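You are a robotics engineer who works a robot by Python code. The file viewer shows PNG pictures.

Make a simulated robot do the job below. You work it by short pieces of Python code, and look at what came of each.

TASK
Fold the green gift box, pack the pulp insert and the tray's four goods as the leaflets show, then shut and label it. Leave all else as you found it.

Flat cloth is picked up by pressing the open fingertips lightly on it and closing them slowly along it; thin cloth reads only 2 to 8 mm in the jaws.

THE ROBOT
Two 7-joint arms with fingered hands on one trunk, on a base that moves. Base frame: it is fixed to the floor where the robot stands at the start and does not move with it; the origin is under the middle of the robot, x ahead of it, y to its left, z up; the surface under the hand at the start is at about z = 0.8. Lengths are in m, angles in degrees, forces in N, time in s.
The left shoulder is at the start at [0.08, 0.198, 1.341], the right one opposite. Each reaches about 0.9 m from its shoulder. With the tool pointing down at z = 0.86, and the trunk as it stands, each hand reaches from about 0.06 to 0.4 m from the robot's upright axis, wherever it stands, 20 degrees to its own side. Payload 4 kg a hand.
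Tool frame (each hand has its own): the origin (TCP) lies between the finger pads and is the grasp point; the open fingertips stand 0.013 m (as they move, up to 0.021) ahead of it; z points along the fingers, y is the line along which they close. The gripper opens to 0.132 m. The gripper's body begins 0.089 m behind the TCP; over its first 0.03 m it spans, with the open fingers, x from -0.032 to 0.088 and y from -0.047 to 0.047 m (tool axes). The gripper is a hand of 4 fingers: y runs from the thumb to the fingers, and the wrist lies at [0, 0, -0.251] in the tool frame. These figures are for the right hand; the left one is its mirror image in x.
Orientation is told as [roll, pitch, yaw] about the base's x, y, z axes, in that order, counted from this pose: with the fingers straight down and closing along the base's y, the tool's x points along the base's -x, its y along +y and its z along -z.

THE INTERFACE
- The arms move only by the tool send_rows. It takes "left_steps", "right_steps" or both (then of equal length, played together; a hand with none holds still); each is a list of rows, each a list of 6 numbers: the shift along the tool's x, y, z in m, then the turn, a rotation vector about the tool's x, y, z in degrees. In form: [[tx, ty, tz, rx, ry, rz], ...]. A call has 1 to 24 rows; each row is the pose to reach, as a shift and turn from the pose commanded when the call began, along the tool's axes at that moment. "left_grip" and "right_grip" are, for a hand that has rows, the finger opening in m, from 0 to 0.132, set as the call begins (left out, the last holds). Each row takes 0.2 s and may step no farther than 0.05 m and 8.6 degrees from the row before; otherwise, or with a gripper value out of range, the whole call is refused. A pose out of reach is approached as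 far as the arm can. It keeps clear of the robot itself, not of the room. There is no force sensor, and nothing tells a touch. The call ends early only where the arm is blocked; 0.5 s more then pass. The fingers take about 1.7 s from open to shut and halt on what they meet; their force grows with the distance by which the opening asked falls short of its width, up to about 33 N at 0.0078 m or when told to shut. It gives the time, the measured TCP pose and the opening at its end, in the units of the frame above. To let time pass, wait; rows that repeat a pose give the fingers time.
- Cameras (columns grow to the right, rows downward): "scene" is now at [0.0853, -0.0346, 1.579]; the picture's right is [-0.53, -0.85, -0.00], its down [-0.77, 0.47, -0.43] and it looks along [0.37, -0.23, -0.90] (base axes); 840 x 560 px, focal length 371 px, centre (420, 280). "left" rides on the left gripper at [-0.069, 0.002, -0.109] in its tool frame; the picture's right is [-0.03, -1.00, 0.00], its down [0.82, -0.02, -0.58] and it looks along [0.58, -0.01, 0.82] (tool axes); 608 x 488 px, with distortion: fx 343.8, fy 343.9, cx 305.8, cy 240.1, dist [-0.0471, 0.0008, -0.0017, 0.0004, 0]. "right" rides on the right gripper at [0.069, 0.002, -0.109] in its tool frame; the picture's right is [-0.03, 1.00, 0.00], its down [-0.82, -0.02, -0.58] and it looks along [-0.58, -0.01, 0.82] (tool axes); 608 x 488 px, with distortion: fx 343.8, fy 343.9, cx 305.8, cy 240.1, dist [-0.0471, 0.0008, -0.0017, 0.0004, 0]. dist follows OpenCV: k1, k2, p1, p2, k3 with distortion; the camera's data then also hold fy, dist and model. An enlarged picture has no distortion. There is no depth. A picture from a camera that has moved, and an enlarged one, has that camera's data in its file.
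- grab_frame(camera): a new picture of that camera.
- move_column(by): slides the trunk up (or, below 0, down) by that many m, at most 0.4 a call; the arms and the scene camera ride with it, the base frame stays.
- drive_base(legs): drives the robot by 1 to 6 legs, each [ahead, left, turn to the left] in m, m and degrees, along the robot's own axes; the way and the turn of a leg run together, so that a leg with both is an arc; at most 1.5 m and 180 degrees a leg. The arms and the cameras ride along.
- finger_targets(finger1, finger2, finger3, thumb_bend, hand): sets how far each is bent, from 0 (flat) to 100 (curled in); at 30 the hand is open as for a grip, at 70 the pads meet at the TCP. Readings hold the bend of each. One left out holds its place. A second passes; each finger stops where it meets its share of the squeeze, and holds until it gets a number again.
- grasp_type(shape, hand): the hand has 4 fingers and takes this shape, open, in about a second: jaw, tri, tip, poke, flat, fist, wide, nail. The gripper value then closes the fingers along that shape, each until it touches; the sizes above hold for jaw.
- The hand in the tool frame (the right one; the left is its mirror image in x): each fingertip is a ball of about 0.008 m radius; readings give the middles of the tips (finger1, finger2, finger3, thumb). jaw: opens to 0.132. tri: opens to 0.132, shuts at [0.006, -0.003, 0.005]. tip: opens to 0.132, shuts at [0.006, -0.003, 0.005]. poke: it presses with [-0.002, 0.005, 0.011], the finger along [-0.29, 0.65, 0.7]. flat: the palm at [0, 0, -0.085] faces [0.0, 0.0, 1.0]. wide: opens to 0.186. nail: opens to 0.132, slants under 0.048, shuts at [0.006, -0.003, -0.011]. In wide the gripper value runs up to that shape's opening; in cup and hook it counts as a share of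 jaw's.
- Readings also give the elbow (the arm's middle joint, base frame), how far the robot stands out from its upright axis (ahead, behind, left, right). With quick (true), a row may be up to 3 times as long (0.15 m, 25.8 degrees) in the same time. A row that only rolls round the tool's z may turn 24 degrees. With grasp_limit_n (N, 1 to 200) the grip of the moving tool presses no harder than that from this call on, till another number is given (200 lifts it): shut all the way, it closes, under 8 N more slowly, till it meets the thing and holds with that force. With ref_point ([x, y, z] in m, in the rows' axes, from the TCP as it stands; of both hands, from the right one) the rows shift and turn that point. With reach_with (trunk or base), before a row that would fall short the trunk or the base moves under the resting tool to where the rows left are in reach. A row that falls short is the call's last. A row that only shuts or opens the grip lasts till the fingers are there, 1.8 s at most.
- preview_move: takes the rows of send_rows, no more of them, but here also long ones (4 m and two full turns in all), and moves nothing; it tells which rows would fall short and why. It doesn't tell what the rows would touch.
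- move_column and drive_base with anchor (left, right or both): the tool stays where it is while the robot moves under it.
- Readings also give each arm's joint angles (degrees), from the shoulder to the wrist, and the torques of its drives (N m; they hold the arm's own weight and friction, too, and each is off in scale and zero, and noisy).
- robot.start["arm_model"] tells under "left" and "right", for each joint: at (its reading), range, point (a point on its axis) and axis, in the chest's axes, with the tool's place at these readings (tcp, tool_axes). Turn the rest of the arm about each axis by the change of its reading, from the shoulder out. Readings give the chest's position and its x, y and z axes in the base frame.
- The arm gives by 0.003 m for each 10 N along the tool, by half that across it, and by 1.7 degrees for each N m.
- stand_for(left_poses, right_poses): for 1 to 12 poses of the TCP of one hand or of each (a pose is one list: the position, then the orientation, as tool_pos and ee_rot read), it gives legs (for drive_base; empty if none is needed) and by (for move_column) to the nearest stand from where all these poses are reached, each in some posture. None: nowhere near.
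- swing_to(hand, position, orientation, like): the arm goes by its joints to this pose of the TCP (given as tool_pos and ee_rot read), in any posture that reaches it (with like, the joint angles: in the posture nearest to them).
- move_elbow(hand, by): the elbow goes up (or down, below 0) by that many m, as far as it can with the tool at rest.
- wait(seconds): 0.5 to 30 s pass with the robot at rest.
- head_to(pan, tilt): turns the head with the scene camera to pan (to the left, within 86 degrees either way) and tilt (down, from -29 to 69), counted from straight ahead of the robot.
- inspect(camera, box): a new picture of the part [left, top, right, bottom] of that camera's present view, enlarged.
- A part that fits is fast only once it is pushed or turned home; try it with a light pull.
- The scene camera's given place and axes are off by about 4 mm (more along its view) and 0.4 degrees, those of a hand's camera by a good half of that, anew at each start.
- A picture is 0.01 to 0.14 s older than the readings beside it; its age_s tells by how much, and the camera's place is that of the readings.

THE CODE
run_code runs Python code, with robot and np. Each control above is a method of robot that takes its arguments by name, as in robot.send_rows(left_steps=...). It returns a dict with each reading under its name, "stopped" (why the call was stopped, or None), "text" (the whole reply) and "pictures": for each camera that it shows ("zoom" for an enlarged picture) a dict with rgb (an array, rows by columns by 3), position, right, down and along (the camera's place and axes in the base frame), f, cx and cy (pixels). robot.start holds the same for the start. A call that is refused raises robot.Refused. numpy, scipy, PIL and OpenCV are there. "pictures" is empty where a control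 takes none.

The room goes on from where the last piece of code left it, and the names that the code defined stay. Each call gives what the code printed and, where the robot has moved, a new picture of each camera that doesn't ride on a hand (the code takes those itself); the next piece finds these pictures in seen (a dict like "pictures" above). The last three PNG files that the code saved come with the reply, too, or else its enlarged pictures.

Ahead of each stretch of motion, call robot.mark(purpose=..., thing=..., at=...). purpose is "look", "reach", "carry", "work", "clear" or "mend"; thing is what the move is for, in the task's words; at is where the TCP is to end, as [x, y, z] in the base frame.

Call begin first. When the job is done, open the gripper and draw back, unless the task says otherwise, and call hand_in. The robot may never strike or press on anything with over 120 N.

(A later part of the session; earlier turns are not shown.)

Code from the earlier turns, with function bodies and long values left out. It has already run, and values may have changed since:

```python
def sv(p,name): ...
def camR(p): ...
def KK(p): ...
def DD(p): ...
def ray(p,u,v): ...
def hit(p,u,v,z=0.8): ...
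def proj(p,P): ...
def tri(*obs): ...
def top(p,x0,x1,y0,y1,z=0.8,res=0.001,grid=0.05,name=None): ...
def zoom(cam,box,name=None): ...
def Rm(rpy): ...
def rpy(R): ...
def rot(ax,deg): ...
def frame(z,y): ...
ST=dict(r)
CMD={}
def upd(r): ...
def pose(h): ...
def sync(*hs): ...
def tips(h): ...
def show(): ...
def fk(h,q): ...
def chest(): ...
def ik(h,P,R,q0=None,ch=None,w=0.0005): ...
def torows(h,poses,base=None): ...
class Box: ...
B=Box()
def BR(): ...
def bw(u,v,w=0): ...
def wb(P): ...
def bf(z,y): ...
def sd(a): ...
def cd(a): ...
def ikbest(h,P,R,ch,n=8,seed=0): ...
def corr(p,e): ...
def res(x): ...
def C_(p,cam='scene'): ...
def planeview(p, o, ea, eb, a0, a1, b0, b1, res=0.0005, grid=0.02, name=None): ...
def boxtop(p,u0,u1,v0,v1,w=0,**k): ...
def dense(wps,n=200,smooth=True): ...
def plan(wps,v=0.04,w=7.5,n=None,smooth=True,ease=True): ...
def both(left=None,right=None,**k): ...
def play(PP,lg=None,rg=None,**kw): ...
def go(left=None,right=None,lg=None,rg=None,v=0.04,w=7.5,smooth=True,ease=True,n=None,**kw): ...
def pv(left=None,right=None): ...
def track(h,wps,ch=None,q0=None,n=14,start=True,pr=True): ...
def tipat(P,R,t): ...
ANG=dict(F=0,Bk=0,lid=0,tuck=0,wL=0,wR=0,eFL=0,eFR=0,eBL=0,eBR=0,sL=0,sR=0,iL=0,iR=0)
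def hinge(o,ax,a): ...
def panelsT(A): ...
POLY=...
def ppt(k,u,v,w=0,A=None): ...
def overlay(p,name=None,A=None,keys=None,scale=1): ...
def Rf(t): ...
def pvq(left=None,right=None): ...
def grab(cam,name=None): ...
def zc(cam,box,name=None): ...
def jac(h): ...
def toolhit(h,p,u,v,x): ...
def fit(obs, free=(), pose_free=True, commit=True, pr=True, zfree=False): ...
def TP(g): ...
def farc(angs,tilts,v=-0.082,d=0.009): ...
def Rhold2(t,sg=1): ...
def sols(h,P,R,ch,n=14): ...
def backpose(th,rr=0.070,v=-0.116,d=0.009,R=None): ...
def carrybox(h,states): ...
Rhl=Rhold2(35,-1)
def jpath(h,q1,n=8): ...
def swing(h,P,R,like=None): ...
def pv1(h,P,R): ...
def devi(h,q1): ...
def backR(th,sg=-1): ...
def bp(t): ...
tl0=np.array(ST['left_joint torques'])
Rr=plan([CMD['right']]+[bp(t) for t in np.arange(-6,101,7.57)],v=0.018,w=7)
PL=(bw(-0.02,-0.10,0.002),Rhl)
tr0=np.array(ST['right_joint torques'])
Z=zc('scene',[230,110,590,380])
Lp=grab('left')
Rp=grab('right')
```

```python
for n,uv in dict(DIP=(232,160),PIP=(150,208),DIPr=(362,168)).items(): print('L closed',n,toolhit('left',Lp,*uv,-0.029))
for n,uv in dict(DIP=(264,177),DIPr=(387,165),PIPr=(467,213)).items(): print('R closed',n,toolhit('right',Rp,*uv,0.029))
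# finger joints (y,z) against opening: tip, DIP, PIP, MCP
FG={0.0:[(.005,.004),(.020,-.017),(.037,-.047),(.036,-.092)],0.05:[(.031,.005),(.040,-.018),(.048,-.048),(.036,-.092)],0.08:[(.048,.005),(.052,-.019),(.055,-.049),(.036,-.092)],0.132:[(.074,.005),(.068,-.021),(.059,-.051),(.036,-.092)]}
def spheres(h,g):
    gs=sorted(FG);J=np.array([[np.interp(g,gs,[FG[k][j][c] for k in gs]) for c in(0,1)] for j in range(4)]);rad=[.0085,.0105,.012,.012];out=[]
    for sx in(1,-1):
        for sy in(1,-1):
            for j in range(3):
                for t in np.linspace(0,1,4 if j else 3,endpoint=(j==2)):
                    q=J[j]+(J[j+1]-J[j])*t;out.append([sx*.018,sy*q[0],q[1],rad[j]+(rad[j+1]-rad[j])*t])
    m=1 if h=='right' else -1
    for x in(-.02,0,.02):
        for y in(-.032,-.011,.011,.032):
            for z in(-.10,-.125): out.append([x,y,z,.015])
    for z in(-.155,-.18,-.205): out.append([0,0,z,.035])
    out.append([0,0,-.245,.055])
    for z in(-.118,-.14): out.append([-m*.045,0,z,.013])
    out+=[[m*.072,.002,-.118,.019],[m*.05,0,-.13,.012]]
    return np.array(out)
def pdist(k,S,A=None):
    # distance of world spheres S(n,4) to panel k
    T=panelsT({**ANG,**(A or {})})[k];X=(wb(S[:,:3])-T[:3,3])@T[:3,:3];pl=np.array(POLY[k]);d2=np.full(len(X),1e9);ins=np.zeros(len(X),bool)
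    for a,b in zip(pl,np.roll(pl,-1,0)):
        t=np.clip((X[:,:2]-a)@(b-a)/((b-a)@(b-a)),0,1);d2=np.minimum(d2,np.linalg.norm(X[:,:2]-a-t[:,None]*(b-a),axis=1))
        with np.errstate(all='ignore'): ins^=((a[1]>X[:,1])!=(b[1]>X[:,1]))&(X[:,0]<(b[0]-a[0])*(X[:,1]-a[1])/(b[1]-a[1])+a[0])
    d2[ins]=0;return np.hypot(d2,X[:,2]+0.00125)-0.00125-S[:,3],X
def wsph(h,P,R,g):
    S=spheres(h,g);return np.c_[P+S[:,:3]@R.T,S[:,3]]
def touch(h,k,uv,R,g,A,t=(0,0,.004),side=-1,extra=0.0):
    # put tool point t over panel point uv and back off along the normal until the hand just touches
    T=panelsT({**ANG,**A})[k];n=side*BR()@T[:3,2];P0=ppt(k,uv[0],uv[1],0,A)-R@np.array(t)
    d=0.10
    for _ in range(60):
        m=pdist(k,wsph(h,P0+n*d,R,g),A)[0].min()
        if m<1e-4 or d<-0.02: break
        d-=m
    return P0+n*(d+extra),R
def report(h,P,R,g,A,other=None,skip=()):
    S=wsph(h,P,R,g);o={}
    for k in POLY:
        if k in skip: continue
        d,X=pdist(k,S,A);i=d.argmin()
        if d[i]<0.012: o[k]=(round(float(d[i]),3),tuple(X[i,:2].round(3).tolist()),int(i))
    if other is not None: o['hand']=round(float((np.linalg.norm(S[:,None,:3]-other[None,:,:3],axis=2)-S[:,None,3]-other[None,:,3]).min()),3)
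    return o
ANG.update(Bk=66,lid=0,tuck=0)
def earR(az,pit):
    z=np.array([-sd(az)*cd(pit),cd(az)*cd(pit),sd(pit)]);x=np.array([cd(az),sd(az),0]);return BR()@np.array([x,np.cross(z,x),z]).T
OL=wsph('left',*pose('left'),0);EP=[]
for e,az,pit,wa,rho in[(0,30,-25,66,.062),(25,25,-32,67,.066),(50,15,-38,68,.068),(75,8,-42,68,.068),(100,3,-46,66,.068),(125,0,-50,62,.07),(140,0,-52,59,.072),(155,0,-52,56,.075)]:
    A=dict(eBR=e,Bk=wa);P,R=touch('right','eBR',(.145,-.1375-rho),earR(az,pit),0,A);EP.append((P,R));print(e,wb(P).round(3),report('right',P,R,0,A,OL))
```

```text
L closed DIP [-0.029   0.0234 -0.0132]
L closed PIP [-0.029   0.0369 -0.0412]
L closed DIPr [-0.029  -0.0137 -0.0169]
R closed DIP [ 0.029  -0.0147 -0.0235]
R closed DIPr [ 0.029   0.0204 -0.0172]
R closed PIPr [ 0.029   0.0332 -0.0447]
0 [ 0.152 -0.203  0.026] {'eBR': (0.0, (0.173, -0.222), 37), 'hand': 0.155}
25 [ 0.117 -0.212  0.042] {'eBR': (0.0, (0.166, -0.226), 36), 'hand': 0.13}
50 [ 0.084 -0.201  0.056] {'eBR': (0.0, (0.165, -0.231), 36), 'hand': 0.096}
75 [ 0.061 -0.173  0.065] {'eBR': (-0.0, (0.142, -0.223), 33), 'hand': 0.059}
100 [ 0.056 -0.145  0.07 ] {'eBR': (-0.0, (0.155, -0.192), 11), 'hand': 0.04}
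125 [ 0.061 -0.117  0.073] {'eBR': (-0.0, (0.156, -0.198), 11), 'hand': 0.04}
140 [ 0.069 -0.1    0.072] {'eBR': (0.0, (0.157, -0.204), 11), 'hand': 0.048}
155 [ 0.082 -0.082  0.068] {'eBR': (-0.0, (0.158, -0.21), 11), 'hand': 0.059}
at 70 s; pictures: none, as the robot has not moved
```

```python
def checkpath(h,wps,g,A,other=None,n=10,skip=()):
    P,Rs=dense(wps,n)
    for i in range(n): print(i,wb(P[i]).round(3),report(h,P[i],Rs[i].as_matrix(),g,A,other,skip))
nB=BR()@np.array([sd(66),0,-cd(66)])
pre=(EP[0][0]+nB*0.014,EP[0][1])
mid=(bw(0.168,-0.15,0.038),earR(40,-14)@rot('z',10))
Rw=[bp(t) for t in(125,105,85)]+[(bp(68)[0]+nB*0.004,backR(80)),mid,pre]
checkpath('right',Rw[3:],0,dict(Bk=64),n=6);track('right',Rw+EP,n=8);print(pvq(right=Rw+EP))
robot.mark(purpose='reach',thing='green gift box: back right ear',at=list(pre[0]))
r=go(right=Rw,v=0.025);show()
Z=zc('scene',[280,90,640,400]);overlay(Z,'z1.png');Lp=grab('left');overlay(Lp,'l.png');
```

```text
0 [ 0.156 -0.111  0.053] {'Bk': (-0.002, (0.172, -0.121), 33), 'lid': (0.001, (0.187, -0.128), 35), 'wR': (0.001, (0.187, -0.128), 35), 'eBR': (0.004, (0.187, -0.128), 35)}
1 [ 0.163 -0.129  0.046] {'Bk': (0.007, (0.169, -0.137), 33), 'wR': (0.009, (0.192, -0.149), 36), 'eBR': (0.007, (0.169, -0.137), 33)}
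2 [ 0.168 -0.147  0.039] {}
3 [ 0.17  -0.166  0.033] {}
4 [ 0.168 -0.184  0.027] {}
5 [ 0.165 -0.203  0.021] {'eBR': (0.012, (0.174, -0.222), 37)}
0.0000 [-20. -23.  67.  61.  32. -65. 134.] elb [-0.18 -0.82  0.98] wr [ 0.11 -0.71  1.02]
0.0000 [-13. -31.  64.  68.  45. -51. 133.] elb [-0.22 -0.84  0.96] wr [ 0.08 -0.77  0.99]
0.0000 [ -6. -33.  54.  73.  70. -43. 123.] elb [-0.24 -0.84  0.94] wr [ 0.06 -0.81  0.93]
0.0000 [ -1. -36.  49.  76.  83. -41. 121.] elb [-0.28 -0.84  0.94] wr [ 0.03 -0.84  0.9 ]
0.0000 [-13. -61.  70.  75.  47. -21. 146.] elb [-0.34 -0.86  0.99] wr [-0.04 -0.8   0.91]
0.0435 [-19. -65.  78.  73.  23. -26. 171.] elb [-0.33 -0.87  1.  ] wr [-0.04 -0.77  0.94]
0.1122 [-19. -65.  94.  54.  29. -28. 171.] elb [-0.29 -0.86  1.03] wr [-0.01 -0.76  0.96]
0.1620 [-17. -50.  94.  39.  34. -28. 171.] elb [-0.24 -0.84  1.02] wr [ 0.05 -0.75  0.95]
0.1628 [-12. -19.  94.   3.  36. -32. 171.] elb [-0.14 -0.82  1.06] wr [ 0.15 -0.76  0.96]
right hand would fall short: row 14, 15, 16, 17, 18, 19, 20, 21, 22, 23, 24 (row 14: joint 2, 7 at its end (1 is at the shoulder); short by 0.022 m and 3.0 degrees; another posture of the arm reaches the last pose; with reach_with the robot looks for a place from which the rows are in reach)
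left [ 0.2867 -0.5208  0.8157] [34.7, 1.0, 170.0] grip 0.0002 err [0.0017 0.0021 0.0112] q [6.8, 32.9, 28.8, 31.3, 78.7, -126.4, -58.3]
right [ 0.1624 -0.6911  0.8268] [-67.0, -2.0, 111.3] grip 0.0003 err [ 0.0105 -0.0042  0.0036] q [-18.3, -66.4, 76.0, 72.5, 16.8, -17.9, 173.4]
base [-0.329, -0.6464, 0.6] chest [-0.3291, -0.6471, 1.2308] stopped None t 73.3
at 73 s; pictures: scene, z1.png, l.png
```

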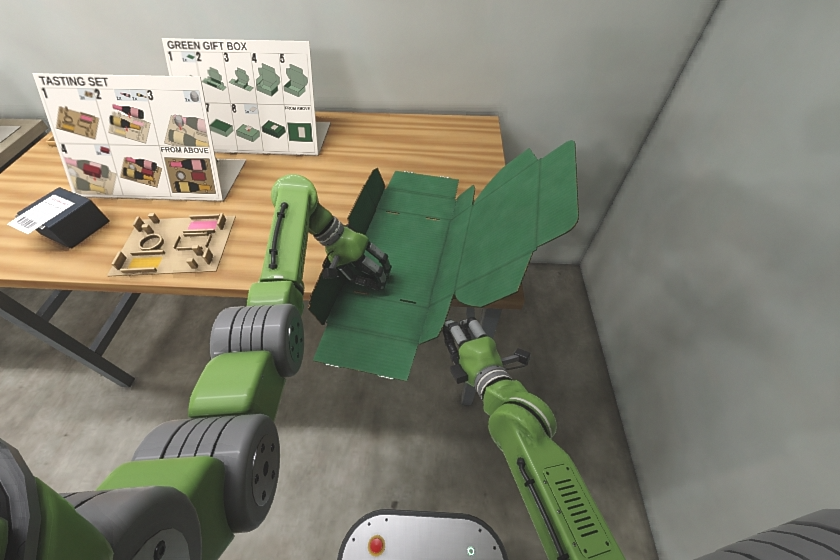

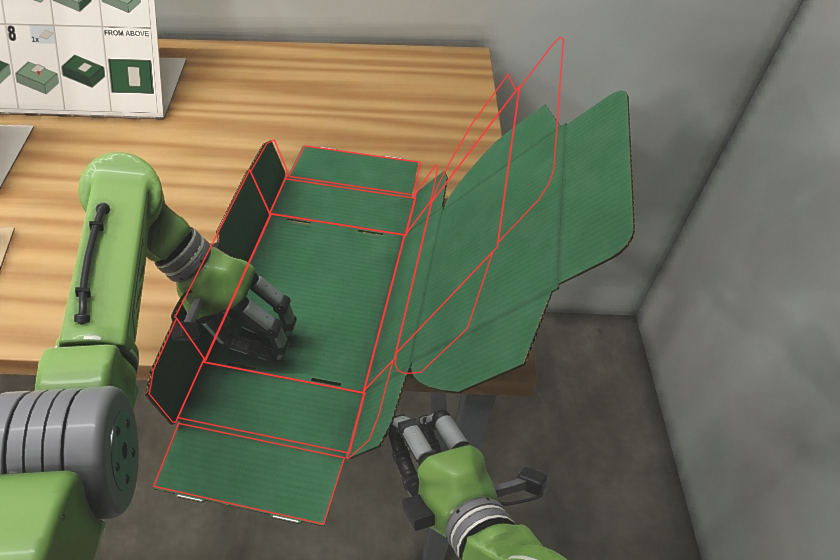

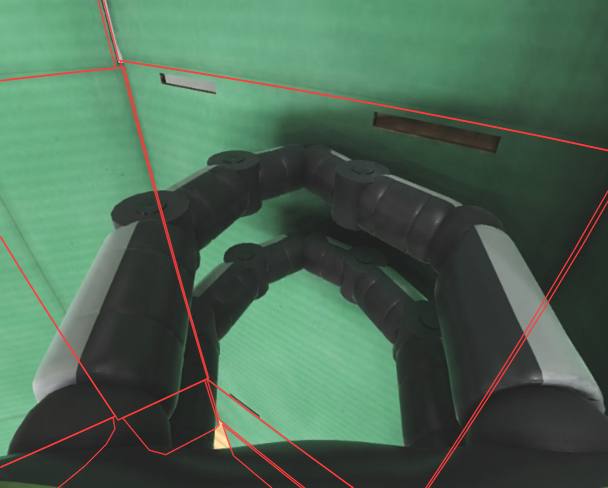

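```python
sync('right')
ANG.update(Bk=56,lid=-5)
fit([(Z,'lid',(.386,.1305),(559,122)),(Z,'lid',(.386,-.1305),(557,290)),(Z,'wL',(.353,.2035),(546,105)),(Z,'wR',(.353,-.2035),(527,361)),(Z,'lid',(.187,-.1305),(412,371)),(Z,'eBL',(.167,.2345),(443,172)),
 (Z,'tuck',((.463,.1),(.463,-.1)),(631,160))],free=['Bk','lid','tuck'],pose_free=False)
overlay(Z,'z1.png');print(report('right',*pose('right'),0,{}),ST['right_joint torques'])
```

```text
c [ 0.38   -0.56    0.8025] psi -100.0 {'Bk': 47.5, 'lid': 6.1, 'tuck': -4.1} res mm [ 8.8 -1.4 -0.8 -4.1  0.6 -1.9 -3.9  0.8  3.4 -7.6  5.9 -0.  -0. ]
{'eBR': (-0.006, (0.176, -0.207), 36)} [0.33, 1.74, 9.8, 6.52, 0.17, 0.77, -0.18]
at 73 s; pictures: z1.png
```

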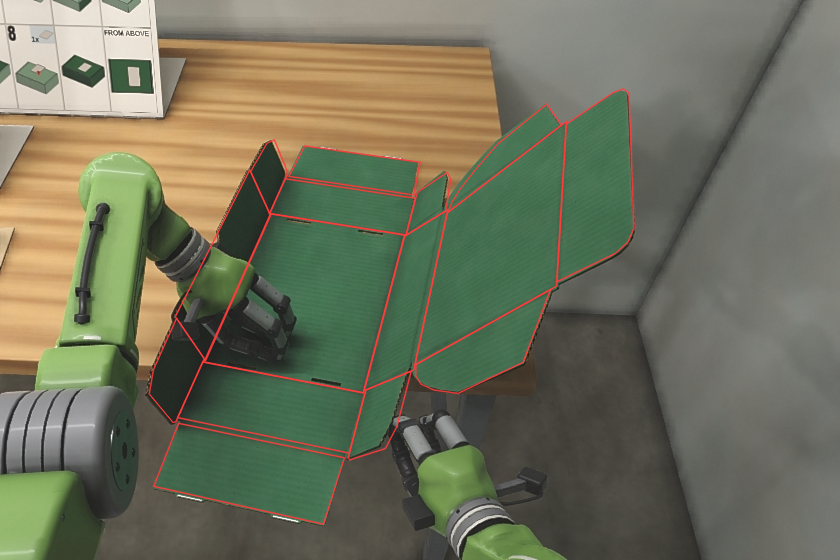

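```python
ANG.update(Bk=51,lid=2,tuck=0)
print(wb(pose('right')[0]),rpy(pose('right')[1]))
def mkear(tab,k='eBR',wall='Bk',h='right',uu=.145,sg=-1,pr=True,other=None):
    out=[]
    for e,az,pit,ro,wa,rho in tab:
        A={k:e,wall:wa};P,R=touch(h,k,(uu,sg*(.1375+rho)),earR(az,pit)@rot('z',ro),0,A);out.append((P,R))
        if pr: print(e,wb(P).round(3),report(h,P,R,0,A,other))
    return out
OL=wsph('left',*pose('left'),0)
EP=mkear([(25,33,-20,-12,53,.066),(50,28,-25,-25,54,.068),(75,22,-32,-40,54,.068),(100,16,-40,-55,52,.068),(125,10,-47,-65,48,.07),(140,6,-51,-72,45,.072),(153,3,-54,-78,42,.075)],other=OL)
track('right',EP,n=7);print(pvq(right=EP))
```

```text
[ 0.1669 -0.1915  0.0243] [-67.   -2.  111.3]
25 [ 0.123 -0.21   0.04 ] {'eBR': (-0.0, (0.156, -0.234), 36), 'hand': 0.137}
50 [ 0.096 -0.198  0.059] {'eBR': (0.0, (0.16, -0.197), 11), 'hand': 0.11}
75 [ 0.08  -0.179  0.071] {'eBR': (0.0, (0.16, -0.205), 11), 'hand': 0.087}
100 [ 0.074 -0.15   0.079] {'eBR': (-0.0, (0.159, -0.204), 0), 'hand': 0.068}
125 [ 0.08  -0.117  0.08 ] {'eBR': (-0.0, (0.159, -0.214), 0), 'hand': 0.057}
140 [ 0.09  -0.096  0.075] {'eBR': (0.0, (0.158, -0.22), 0), 'hand': 0.058}
153 [ 0.103 -0.08   0.066] {'eBR': (0.0, (0.157, -0.226), 0), 'hand': 0.063}
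0.0005 [-18. -65.  74.  73.  19. -19. 171.] elb [-0.34 -0.87  1.  ] wr [-0.05 -0.78  0.92]
0.0099 [-23. -65.  74.  73.   9. -15. 171.] elb [-0.33 -0.88  1.  ] wr [-0.06 -0.76  0.92]
0.0229 [-26. -65.  80.  71.   3. -21. 171.] elb [-0.32 -0.88  1.01] wr [-0.05 -0.74  0.95]
0.0338 [-29. -60.  84.  69.  -0. -36. 171.] elb [-0.29 -0.86  1.01] wr [-0.02 -0.72  0.99]
0.0315 [-32. -45.  76.  72.   0. -58. 171.] elb [-0.25 -0.84  0.99] wr [ 0.01 -0.68  1.02]
0.0192 [-34. -33.  79.  61.   0. -73. 171.] elb [-0.21 -0.81  1.  ] wr [ 0.05 -0.64  1.05]
0.0033 [-33. -23.  88.  38.   0. -81. 171.] elb [-0.16 -0.79  1.04] wr [ 0.09 -0.62  1.07]
0.0000 [-29. -12.  83.  30.   4. -86. 164.] elb [-0.13 -0.78  1.05] wr [ 0.14 -0.63  1.07]
right hand would fall short: row 2, 3, 4, 5, 6, 7, 8, 9, 10, 11, 12, 13, 14, 15, 16, 17, 18, 19, 20, 21 (row 2: joint 2, 7 at its end (1 is at the shoulder); short by 0.013 m and 3.0 degrees; another posture of the arm reaches the last pose; with reach_with the robot looks for a place from which the rows are in reach)
at 73 s; pictures: scene
```

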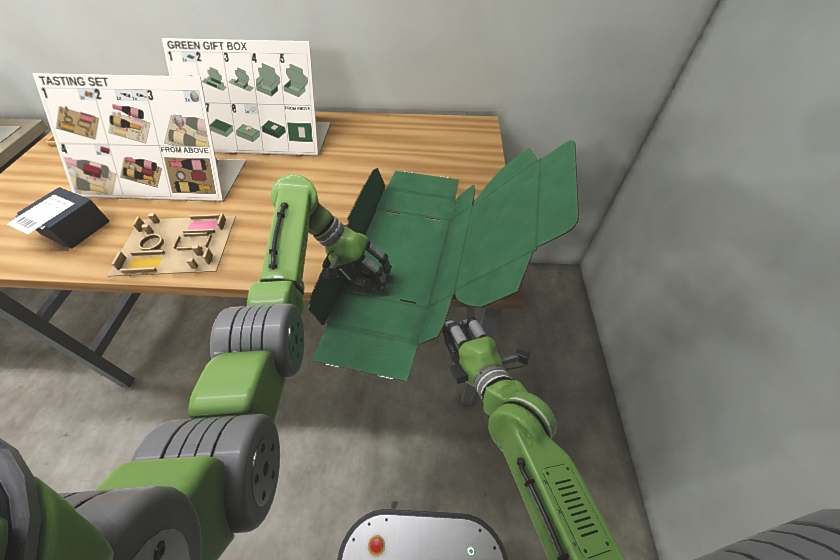

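```python
EP=mkear([(25,44,-20,-22,53,.066),(50,44,-25,-42,54,.068),(75,40,-32,-62,54,.068),(100,32,-40,-82,52,.068),(125,22,-47,-98,48,.07),(140,14,-51,-106,45,.072),(153,8,-54,-110,42,.075)],other=OL)
track('right',EP,n=7);print(pvq(right=EP))
```

```text
25 [ 0.121 -0.208  0.042] {'eBR': (0.0, (0.178, -0.208), 14), 'hand': 0.139}
50 [ 0.1   -0.201  0.057] {'wR': (0.003, (0.281, -0.226), 74), 'eBR': (0.0, (0.158, -0.203), 11), 'hand': 0.117}
75 [ 0.081 -0.181  0.071] {'eBR': (0.0, (0.157, -0.204), 0), 'hand': 0.088}
100 [ 0.074 -0.15   0.079] {'eBR': (-0.0, (0.156, -0.215), 0), 'hand': 0.067}
125 [ 0.083 -0.112  0.078] {'eBR': (0.0, (0.153, -0.224), 0), 'hand': 0.063}
140 [ 0.092 -0.095  0.074] {'eBR': (0.0, (0.147, -0.192), 22), 'hand': 0.064}
153 [ 0.1   -0.081  0.069] {'eBR': (0.0, (0.148, -0.196), 22), 'hand': 0.066}
0.0005 [-18. -65.  74.  73.  19. -19. 171.] elb [-0.34 -0.87  1.  ] wr [-0.05 -0.78  0.92]
0.0000 [-19. -59.  65.  80.  34. -22. 144.] elb [-0.34 -0.87  0.98] wr [-0.05 -0.77  0.92]
0.0000 [-19. -54.  60.  85.  41. -30. 126.] elb [-0.33 -0.87  0.97] wr [-0.04 -0.77  0.94]
0.0000 [-23. -51.  64.  84.  28. -40. 127.] elb [-0.31 -0.87  0.97] wr [-0.02 -0.75  0.97]
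0.0000 [-26. -46.  69.  80.  18. -53. 127.] elb [-0.27 -0.85  0.97] wr [ 0.   -0.72  1.01]
0.0000 [-29. -37.  73.  72.  13. -68. 125.] elb [-0.23 -0.83  0.98] wr [ 0.04 -0.68  1.04]
0.0000 [-29. -24.  73.  61.  11. -80. 122.] elb [-0.18 -0.8   0.99] wr [ 0.08 -0.66  1.06]
0.0000 [-28. -10.  70.  48.  10. -91. 126.] elb [-0.13 -0.78  1.01] wr [ 0.13 -0.64  1.07]
every row is in reach
at 73 s; pictures: scene
```

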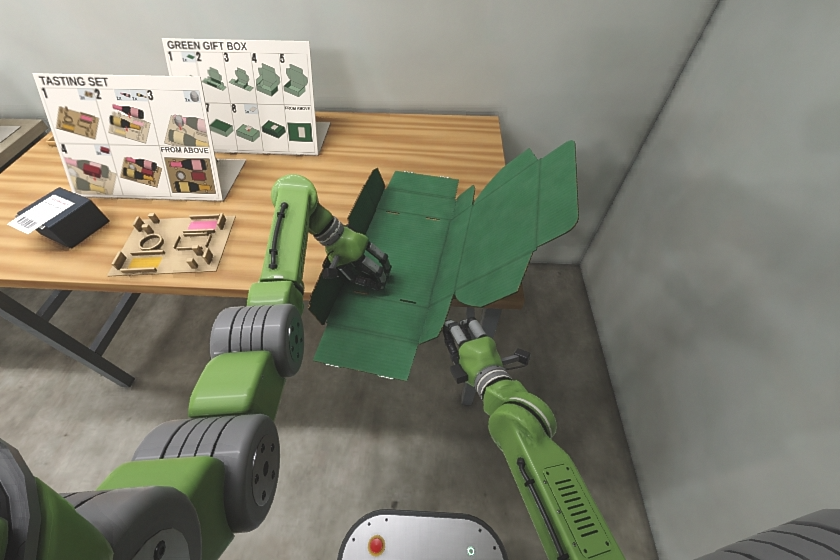

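```python
EP=mkear([(25,36,-20,-22,53,.068),(50,36,-25,-42,54,.070),(75,36,-32,-62,54,.068),(100,32,-40,-82,52,.068),(125,22,-47,-98,48,.07),(140,14,-51,-106,45,.072),(153,8,-54,-110,42,.075)],pr=False)
checkpath('right',[CMD['right']]+EP,0,dict(Bk=53),n=12,skip=['eBR'])
t=pvq(right=EP);print(t)
if t=='every row is in reach':
    robot.mark(purpose='work',thing='green gift box: fold the back right ear in',at=list(EP[-1][0]))
    r=go(right=EP,v=0.02);show()
    Z=zc('scene',[280,90,640,400]);overlay(Z,'z1.png',A=dict(eBR=153,Bk=42));Lp=grab('left');overlay(Lp,'l.png',A=dict(eBR=153,Bk=42));Rp=grab('right');overlay(Rp,'r.png',A=dict(eBR=153,Bk=42));
```

```text
0 [ 0.167 -0.192  0.024] {}
1 [ 0.147 -0.202  0.031] {}
2 [ 0.129 -0.208  0.038] {}
3 [ 0.114 -0.21   0.046] {}
4 [ 0.101 -0.205  0.056] {}
5 [ 0.091 -0.196  0.063] {}
6 [ 0.082 -0.183  0.07 ] {}
7 [ 0.078 -0.168  0.076] {}
8 [ 0.074 -0.149  0.079] {}
9 [ 0.078 -0.126  0.079] {}
10 [ 0.087 -0.103  0.076] {}
11 [ 0.1   -0.081  0.069] {}
every row is in reach
left [ 0.2868 -0.5207  0.8155] [34.5, 1.1, 170.1] grip 0.0002 err [0.0018 0.0022 0.011 ] q [6.8, 31.7, 32.9, 28.5, 78.8, -126.5, -58.1]
right [ 0.2817 -0.645   0.8713] [14.1, 33.6, -157.5] grip 0.0003 err [-0.0007 -0.0002  0.0002] q [-27.9, -14.1, 83.4, 35.0, 7.2, -86.6, 125.7]
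base [-0.3291, -0.6464, 0.6] chest [-0.3285, -0.6473, 1.2231] stopped None t 77.2
at 77 s; pictures: scene, z1.png, l.png, r.png
```

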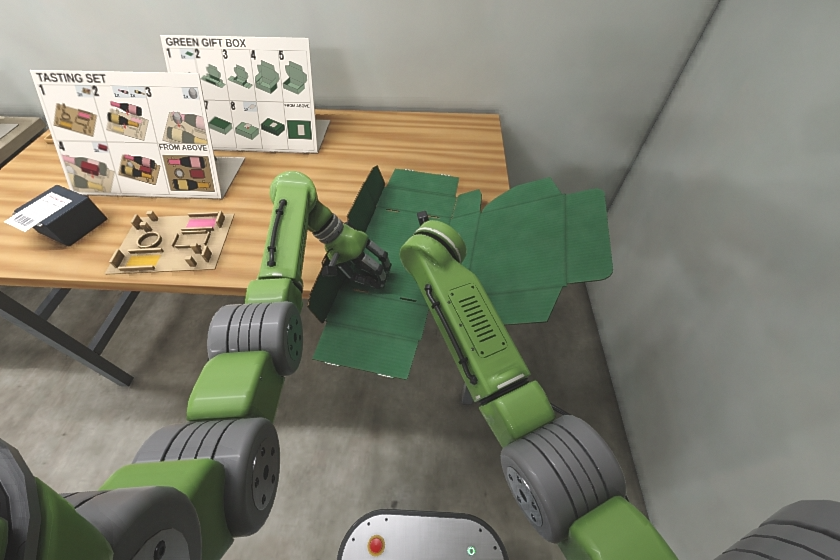

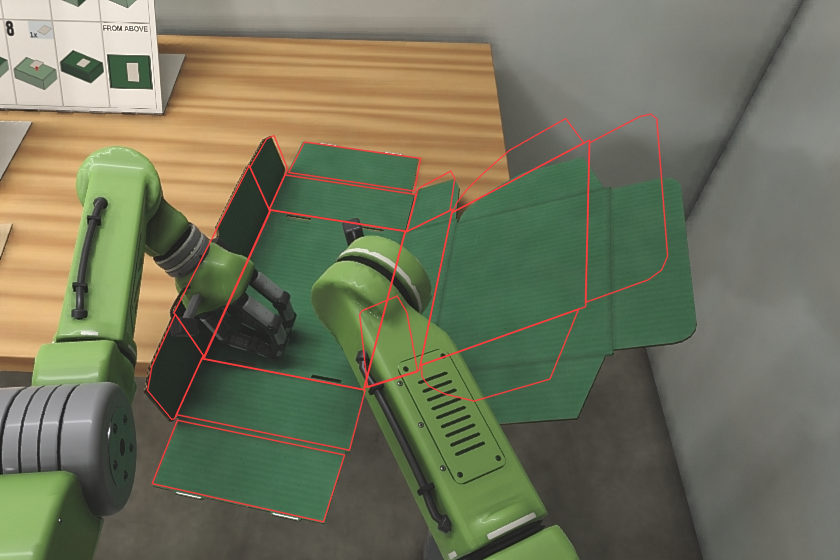

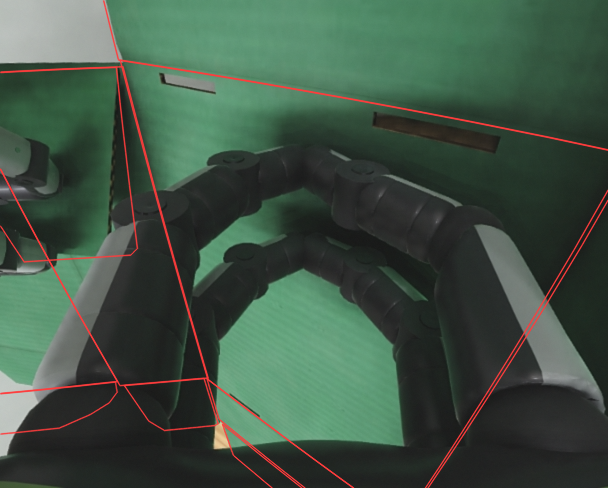

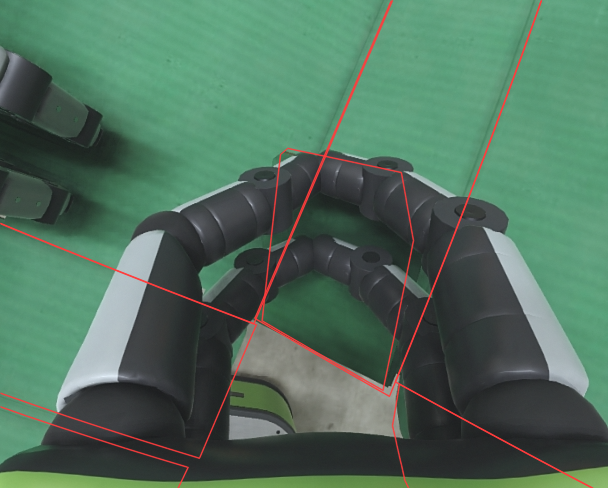

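```python
ANG.update(Bk=35,lid=-5,eBR=148)
fit([(Z,'lid',(.386,.1305),(610,187)),(Z,'lid',(.386,-.1305),(612,354)),(Z,'wL',(.353,.2035),(584,157)),(Z,'wR',(.353,-.2035),(579,417)),(Z,'eBL',(.167,.2345),(456,180)),
 (Lp,'eBR',((.106,-.15),(.106,-.23)),(113,150)),(Lp,'eBR',((.106,-.15),(.106,-.23)),(110,225)),(Rp,'eBR',(.108,-.233),(275,155))],free=['Bk','lid','eBR'],pose_free=False)
overlay(Rp,'r.png');print(report('right',*pose('right'),0,{}))
```

```text
c [ 0.38   -0.56    0.8025] psi -100.0 {'Bk': 30.7, 'lid': -3.4, 'eBR': 143.2} res mm [ 2.5 -0.7  1.6 -0.6  1.3 -0.  -1.6  0.4 -2.  -4.5 -1.1 -1.8  2.7  2. ]
{'eBR': (-0.003, (0.141, -0.202), 22)}
at 77 s; pictures: r.png
```

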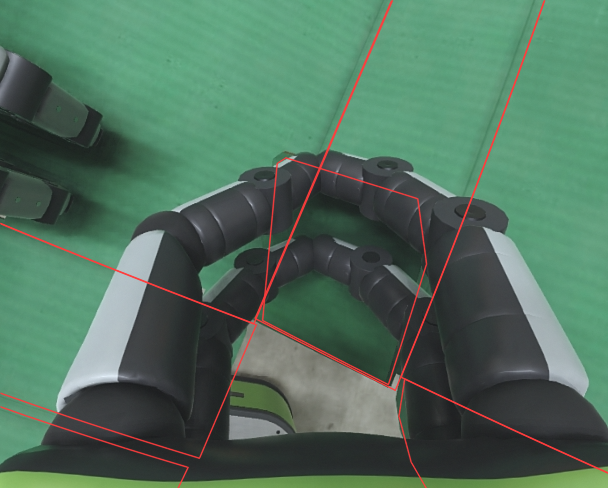

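```python
E2=mkear([(152,8,-55,-110,29,.072),(160,8,-56,-110,27,.072)],other=OL)
back=mkear([(135,12,-54,-108,36,.072),(105,18,-52,-104,45,.075)],pr=False)
away=[(bw(0.065,-0.175,0.115),earR(22,-52)@rot('z',-100)),(bw(0.08,-0.205,0.15),earR(28,-55)@rot('z',-95))]
checkpath('right',[back[-1]]+away,0,dict(Bk=50,eBR=78),n=6,other=OL)
t=pvq(right=E2+back+away);print(t)
if t=='every row is in reach':
    r=go(right=E2,v=0.012)
    Rp=grab('right');overlay(Rp,'r.png',A=dict(eBR=160,Bk=27))
    robot.mark(purpose='clear',thing='green gift box: back right ear',at=list(away[-1][0]))
    r=go(right=back+away,v=0.03);show()
    Z=zc('scene',[280,90,640,400]);overlay(Z,'z1.png',A=dict(eBR=78,Bk=50,lid=-3));Rp=grab('right');overlay(Rp,'r2.png',A=dict(eBR=78,Bk=50,lid=-3));
```

```text
152 [ 0.116 -0.084  0.066] {'eBR': (-0.0, (0.152, -0.194), 22), 'hand': 0.08}
160 [ 0.121 -0.078  0.059] {'eBR': (0.0, (0.152, -0.195), 22), 'hand': 0.083}
0 [ 0.078 -0.141  0.088] {'eBR': (-0.01, (0.169, -0.196), 24), 'hand': 0.065}
1 [ 0.069 -0.156  0.099] {'eBR': (0.0, (0.155, -0.213), 22), 'hand': 0.065}
2 [ 0.065 -0.171  0.111] {'eBR': (0.005, (0.167, -0.248), 0), 'hand': 0.073}
3 [ 0.067 -0.183  0.123] {'hand': 0.087}
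4 [ 0.071 -0.195  0.136] {'hand': 0.102}
5 [ 0.08  -0.205  0.15 ] {'hand': 0.12}
every row is in reach
left [ 0.2868 -0.5207  0.8156] [34.6, 1.0, 170.1] grip 0.0002 err [0.0018 0.0022 0.0111] q [6.8, 31.4, 35.4, 25.9, 78.4, -126.0, -58.6]
right [ 0.1651 -0.6029  0.952 ] [3.9, 35.0, -155.4] grip 0.0003 err [ 0.0009  0.0003 -0.0005] q [-35.4, -38.3, 96.2, 63.4, 23.3, -105.8, 133.1]
base [-0.329, -0.6464, 0.6] chest [-0.3305, -0.6483, 1.2188] stopped None t 80.1
at 80 s; pictures: scene, r.png, z1.png, r2.png
```

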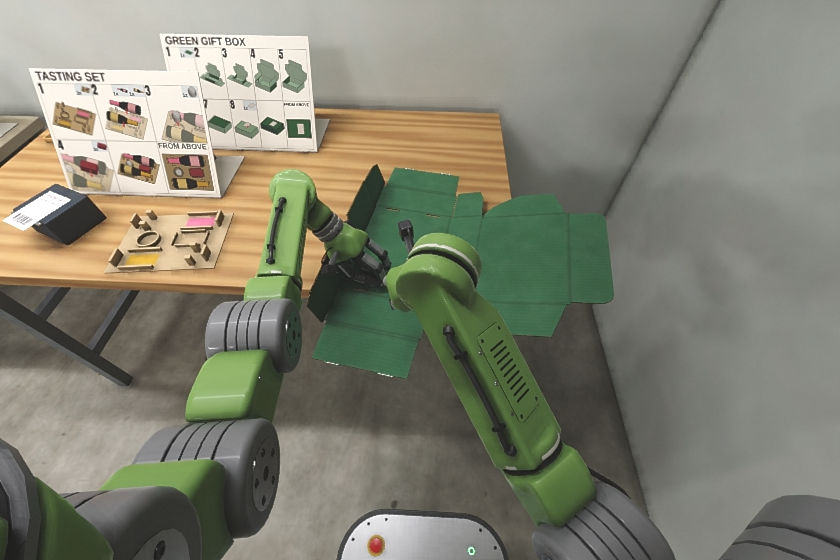

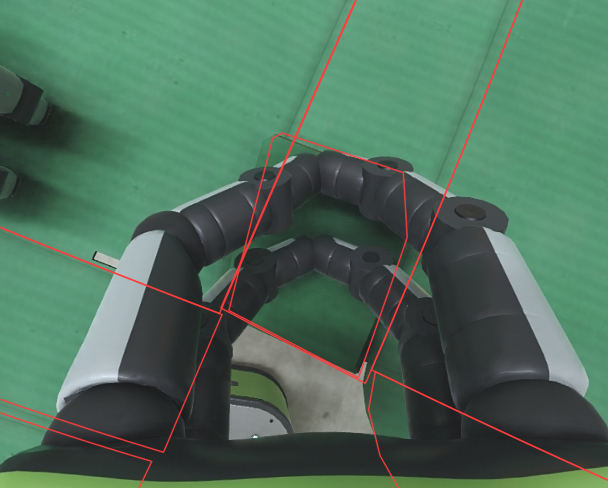

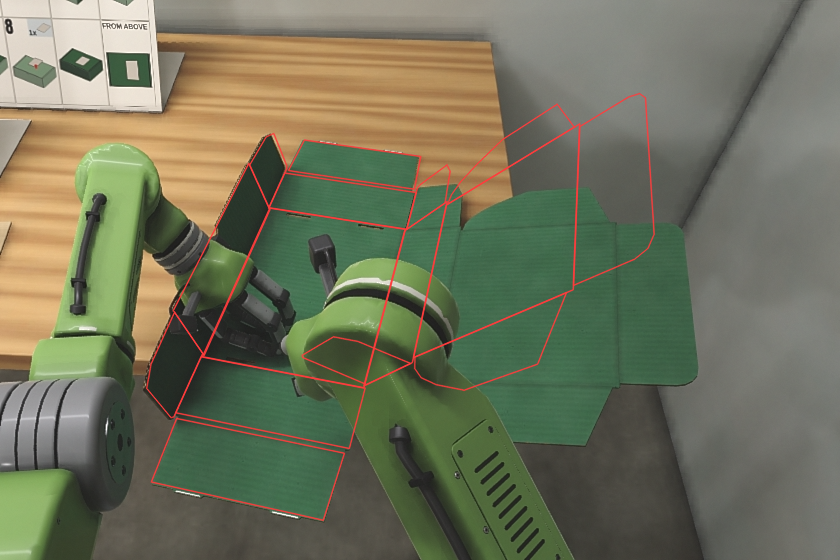

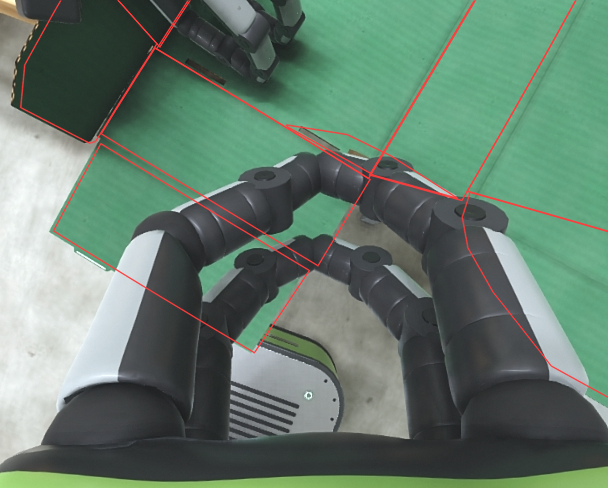

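```python
ANG.update(Bk=18,lid=-3,eBR=78)
fit([(Z,'lid',(.386,.1305),(615,221)),(Z,'lid',(.386,-.1305),(618,388)),(Z,'wL',(.353,.2035),(589,190)),(Z,'wR',(.353,-.2035),(586,444)),(Z,'eBL',(.167,.2345),(450,185)),(Z,'lid',(.187,.1305),(462,230))],free=['Bk','lid'],pose_free=False)
overlay(Z,'z1.png');Lp=grab('left');overlay(Lp,'l.png');ZR_=zc('right',[220,60,520,280]);overlay(ZR_,'r.png');
```

```text
c [ 0.38   -0.56    0.8025] psi -100.0 {'Bk': 16.8, 'lid': -1.5} res mm [ 3.7  2.   2.8 -0.2  2.9 -3.1 -0.   1.9 12.6 -2.5  1.1 -0.6]
at 80 s; pictures: z1.png, l.png, r.png
```

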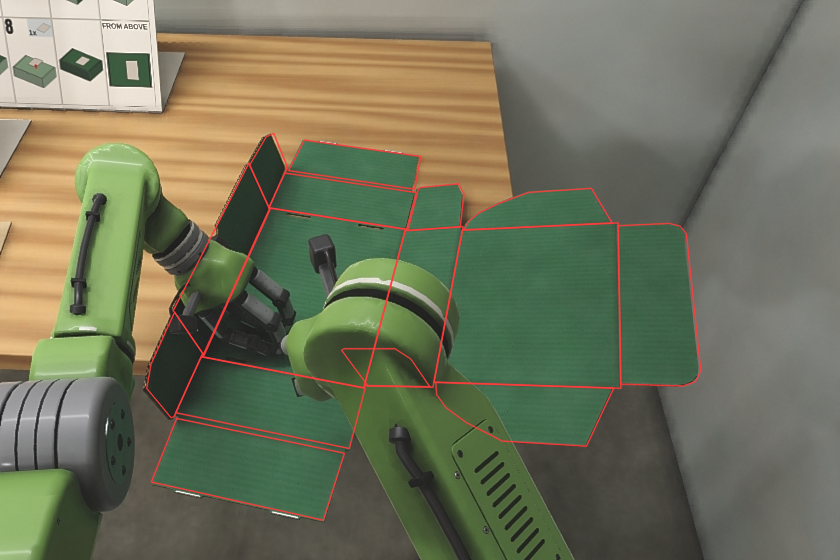

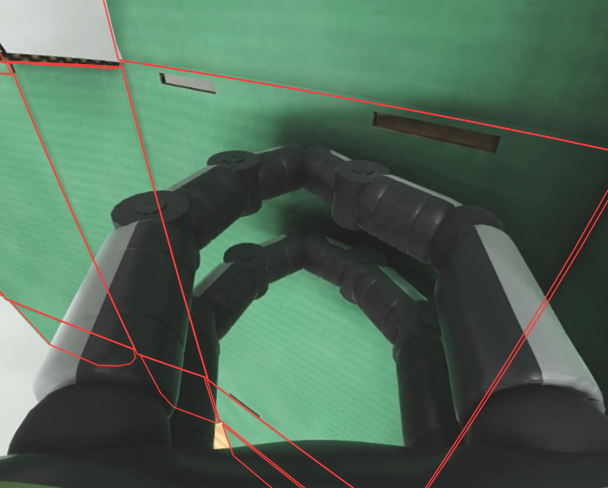

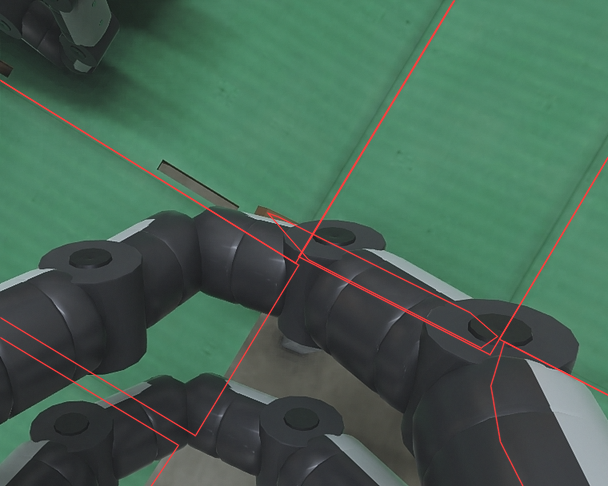

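```python
ANG.update(Bk=17,lid=-1.5,eBR=82,F=74)
def earpinch(A=None,k='eBR',sg=-1,tilt0=62):
    # pinch on the ear, hand axis in the ear's plane; tilt0 = lean to the front when the wall stands at 90
    T=panelsT({**ANG,**(A or {})})[k];Rk=BR()@T[:3,:3]
    z=Rk@np.array([-cd(tilt0),-sg*sd(tilt0),0]);x=Rk@np.array([sd(tilt0),-sg*cd(tilt0),0])
    return ppt(k,.146,sg*(.1375+.062),-.00125,A),np.array([x,np.cross(z,x),z]).T
def frontpinch(v=0.0,r=0.05):
    return ppt('F',-.102-r,v,-.00125),Rhold2(90-ANG['F'],-1)
Bnow=(B.c.copy(),B.psi)
ch=(np.array([-0.19,-0.44,1.33]),np.eye(3))
qLs=[q for q in sols('left',*frontpinch(0.02),ch) if q[5]<0];print(qLs)
LW=[]
for c,psi in[((.38,-.56),-100),((.385,-.55),-70),((.39,-.545),-40),((.39,-.54),-10),((.39,-.53),25)]:
    B.c=np.r_[c,.8025];B.psi=psi;LW.append(frontpinch(0.02))
track('left',LW,ch=ch,q0=qLs[0],n=5,start=False)
B.c=np.array([.39,-.545,.8025]);B.psi=-40
qRs=[q for q in sols('right',*earpinch(),ch) if q[5]<0];print(qRs)
RW=[]
for c,psi,bk in[((.39,-.545),-40,17),((.39,-.545),-30,35),((.39,-.54),-15,55),((.39,-.535),5,75),((.39,-.53),25,91)]:
    B.c=np.r_[c,.8025];B.psi=psi;A=dict(Bk=bk,eBR=88);RW.append(earpinch(A));print(psi,bk,wb(RW[-1][0]),report('right',*RW[-1],0,A,wsph('left',*frontpinch(0.02),0)))
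for q in qRs: track('right',RW,ch=ch,q0=q,n=5,start=False)
B.c,B.psi=Bnow
```

```text
[array([ -14.4308,   37.698 ,   12.8947,   40.8511,   51.3746, -109.8533,  -49.8407])]
0.0000 [ -14.   38.   13.   41.   51. -110.  -50.] elb [ 0.14 -0.3   1.12] wr [ 0.43 -0.38  1.09]
0.0000 [ -15.   14.   27.   60.   52. -114.  -21.] elb [ 0.06 -0.29  1.07] wr [ 0.36 -0.37  1.09]
0.0000 [ -21.    0.   32.   74.   45. -113.    8.] elb [ 0.   -0.28  1.04] wr [ 0.29 -0.39  1.09]
0.0000 [ -31.   -6.   35.   78.   35. -111.   41.] elb [-0.03 -0.29  1.03] wr [ 0.23 -0.44  1.09]
0.0000 [ -40.   -2.   37.   71.   27. -114.   76.] elb [-0.02 -0.32  1.04] wr [ 0.21 -0.51  1.09]
0.0000 [ -47.   10.   34.   57.   24. -118.  109.] elb [ 0.   -0.37  1.07] wr [ 0.21 -0.59  1.09]
[array([  16.7496,   24.5227,   46.696 ,   17.853 ,   51.4427, -119.1509,  151.1389])]
-40 17 [ 0.126  -0.1399  0.0711] {'eBR': (-0.005, (0.16, -0.188), 0), 'hand': 0.213}
-30 35 [ 0.1025 -0.1399  0.075 ] {'eBR': (-0.005, (0.128, -0.204), 22), 'hand': 0.179}
-15 55 [ 0.0765 -0.1399  0.0706] {'eBR': (-0.005, (0.16, -0.188), 11), 'hand': 0.114}
5 75 [ 0.0535 -0.1399  0.0575] {'eBR': (-0.005, (0.128, -0.204), 33), 'hand': 0.043}
25 91 [ 0.0393 -0.1399  0.0419] {'F': (0.002, (-0.167, -0.145), 73), 'eBR': (-0.005, (0.16, -0.188), 11), 'eFR': (0.001, (-0.167, -0.145), 73), 'hand': 0.027}
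0.0000 [  14.   29.   43.   15.   47. -120.  156.] elb [ 0.13 -0.7   1.17] wr [ 0.43 -0.77  1.12]
0.0000 [   8.    7.   54.   37.   35. -110.  146.] elb [ 0.07 -0.66  1.12] wr [ 0.38 -0.71  1.13]
0.0000 [  5.  -6.  53.  54.  25. -92. 128.] elb [ 0.02 -0.65  1.08] wr [ 0.32 -0.68  1.1 ]
0.0000 [  7. -12.  47.  63.  25. -71. 104.] elb [-0.02 -0.65  1.05] wr [ 0.29 -0.68  1.06]
0.0000 [ 11.  -9.  38.  64.  41. -54.  71.] elb [-0.03 -0.65  1.03] wr [ 0.27 -0.71  1.01]
0.0000 [ 15.   2.  24.  58.  71. -52.  34.] elb [-0.   -0.66  1.03] wr [ 0.29 -0.74  0.96]
at 80 s; pictures: none, as the robot has not moved
```

```python
robot.mark(purpose='reach',thing='green gift box: front wall as a handle',at=list(frontpinch(0.05)[0]))
r=upd(robot.move_column(by=0.115));sync();show();print([l for l in r['text'].split('\n') if 'reach' in l]);print(wb(tips('left')))
if wb(tips('left'))[:,2].min()>0.10:
    r=upd(robot.drive_base(legs=[[0.17,0.20,0]]));sync();show()
    r=upd(robot.head_to(pan=-10,tilt=56))
    Z=zc('scene',[250,160,760,500]);overlay(Z,'z1.png');
```

```text
left [ 0.2858 -0.5224  0.9192] [35.0, 0.1, 170.0] grip 0.0002 err [0. 0. 0.] q [6.7, 31.1, 35.6, 24.7, 78.1, -125.4, -59.4]
right [ 0.1666 -0.6035  1.0659] [3.8, 34.8, -155.4] grip 0.0003 err [0. 0. 0.] q [-35.5, -37.9, 95.9, 64.0, 23.8, -107.0, 133.7]
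base [-0.3291, -0.6464, 0.6] chest [-0.3255, -0.6457, 1.3313] stopped None t 82.0
[]
[[-0.0126 -0.1171  0.1175]
 [-0.0132 -0.0815  0.1168]
 [-0.0201 -0.0808  0.1124]
 [-0.0202 -0.1184  0.113 ]]
left [ 0.4544 -0.3219  0.9181] [35.2, 0.1, 170.0] grip 0.0002 err [0. 0. 0.] q [6.8, 31.0, 35.8, 24.8, 78.2, -125.5, -59.3]
right [ 0.3334 -0.402   1.0656] [3.8, 34.8, -155.4] grip 0.0003 err [0. 0. 0.] q [-35.6, -38.0, 95.9, 64.1, 23.8, -107.1, 133.7]
base [-0.159, -0.4495, 0.1] chest [-0.1566, -0.4456, 1.3326] stopped None t 84.5
at 86 s; pictures: scene, z1.png
```

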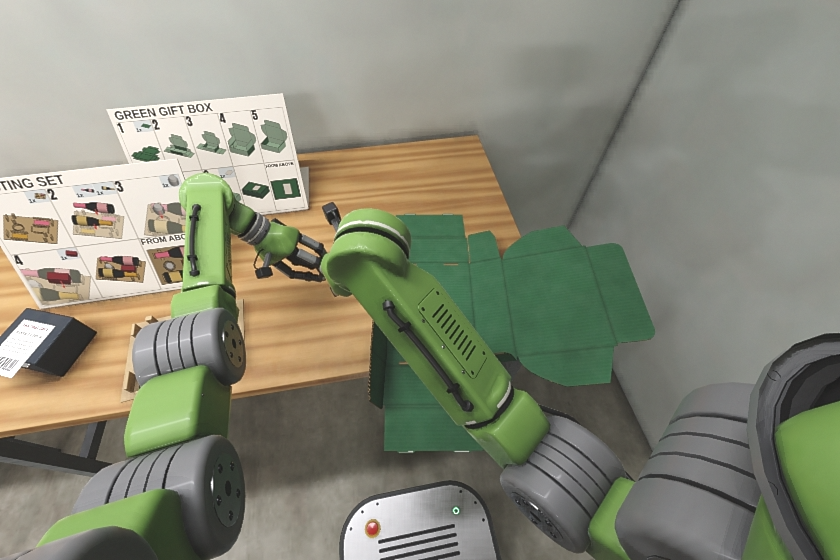

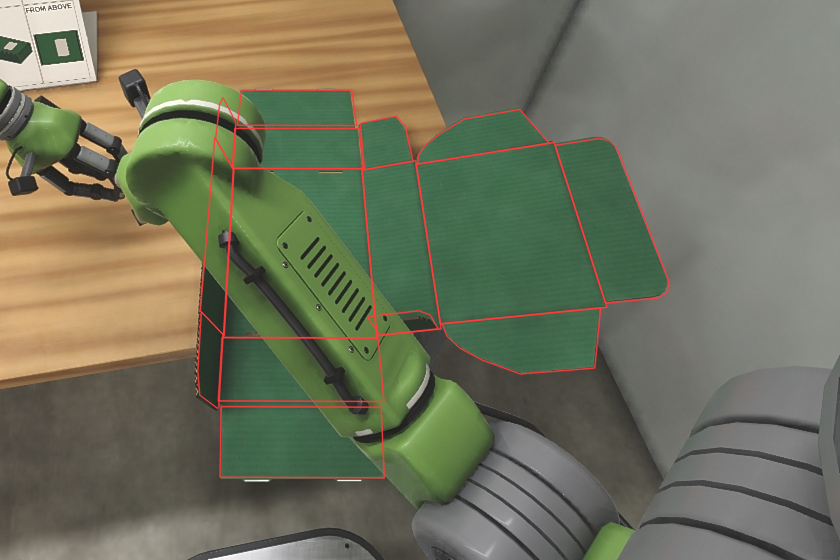

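```python
def earpinch(A=None,k='eBR',sg=-1,tilt0=60):
    T=panelsT({**ANG,**(A or {})})[k];Rk=BR()@T[:3,:3]
    z=Rk@np.array([-cd(tilt0),-sg*sd(tilt0),0]);x=Rk@np.array([sd(tilt0),-sg*cd(tilt0),0])
    return ppt(k,.148,sg*(.1375+.062),-.00125,A),np.array([x,np.cross(z,x),z]).T
def at(c,psi,f,*a,**k):
    s=(B.c.copy(),B.psi);B.c=np.r_[c,B.c[2]];B.psi=psi
    try: return f(*a,**k)
    finally: B.c,B.psi=s
def off(pr,d): return (pr[0]-pr[1][:,2]*d,pr[1])
def OK(left=None,right=None):
    t=pvq(left=left,right=right);print(t);return t=='every row is in reach'
C40=(0.375,-0.545)
Rwait=off(at(C40,-40,earpinch),0.075)
FP=frontpinch(0.05)
Lw=[(CMD['left'][0]+[0,-0.02,0.005],CMD['left'][1]),off(FP,0.062),FP]
Rw=[(np.array([0.36,-0.62,1.02]),Rm([0,12,175])),Rwait]
PP=both(left=Lw[:2],right=Rw)
print(min(report('right',*b,0.04,{},wsph('left',*a,0.04))['hand'] for a,b in zip(PP['left'],PP['right'])))
track('right',Rw,n=4);track('left',Lw,n=3)
if OK(left=Lw[:2],right=Rw) and OK(left=Lw[1:],right=Rw):
    n=len(PP['left']);Ld=plan([off(FP,0.062),FP],v=0.025)
    r=play(dict(left=PP['left']+Ld,right=PP['right']+[Rwait]*len(Ld)),lg=0.04,rg=0.04);show()
    Lp=grab('left');overlay(Lp,'l.png',keys=['base','F','eFR','sR']);Z=zc('scene',[250,160,760,500]);overlay(Z,'z1.png');
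```

```text
0.116
0.0000 [ -35.  -36.   94.   65.   25. -108.  134.] elb [-0.03 -0.61  1.14] wr [ 0.2  -0.45  1.27]
0.0000 [ -20.  -35.   94.   64.   39. -123.  141.] elb [-0.02 -0.62  1.14] wr [ 0.24 -0.53  1.28]
0.0000 [  -6.  -26.   94.   52.   47. -133.  147.] elb [ 0.01 -0.63  1.15] wr [ 0.3  -0.6   1.27]
0.0000 [   9.  -10.   89.   31.   57. -138.  155.] elb [ 0.06 -0.66  1.17] wr [ 0.36 -0.71  1.24]
0.0000 [  20.   15.   69.   14.   63. -136.  161.] elb [ 0.12 -0.71  1.19] wr [ 0.41 -0.82  1.19]
0.0000 [   7.   33.   34.   24.   78. -125.  -60.] elb [ 0.18 -0.22  1.16] wr [ 0.48 -0.18  1.12]
0.0000 [  -3.   29.   38.   28.   70. -122.  -53.] elb [ 0.17 -0.26  1.15] wr [ 0.47 -0.27  1.14]
0.0000 [ -12.   29.   37.   30.   58. -118.  -47.] elb [ 0.16 -0.3   1.15] wr [ 0.47 -0.36  1.15]
0.0000 [ -15.   34.   26.   29.   49. -105.  -53.] elb [ 0.17 -0.31  1.14] wr [ 0.46 -0.39  1.09]
every row is in reach
every row is in reach
left [ 0.4489 -0.4547  0.8512] [15.9, 0.1, 170.0] grip 0.0395 err [-0.0005 -0.0003  0.0017] q [-14.5, 30.6, 31.8, 26.3, 49.2, -105.7, -53.0]
right [ 0.3851 -0.7591  0.9473] [-7.8, -12.5, 143.9] grip 0.0396 err [-0.0012 -0.0018  0.0012] q [19.8, 12.7, 72.7, 12.4, 63.0, -136.5, 161.3]
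base [-0.1591, -0.4497, 0.1] chest [-0.1568, -0.4492, 1.328] stopped None t 90.0
at 90 s; pictures: scene, l.png, z1.png
```

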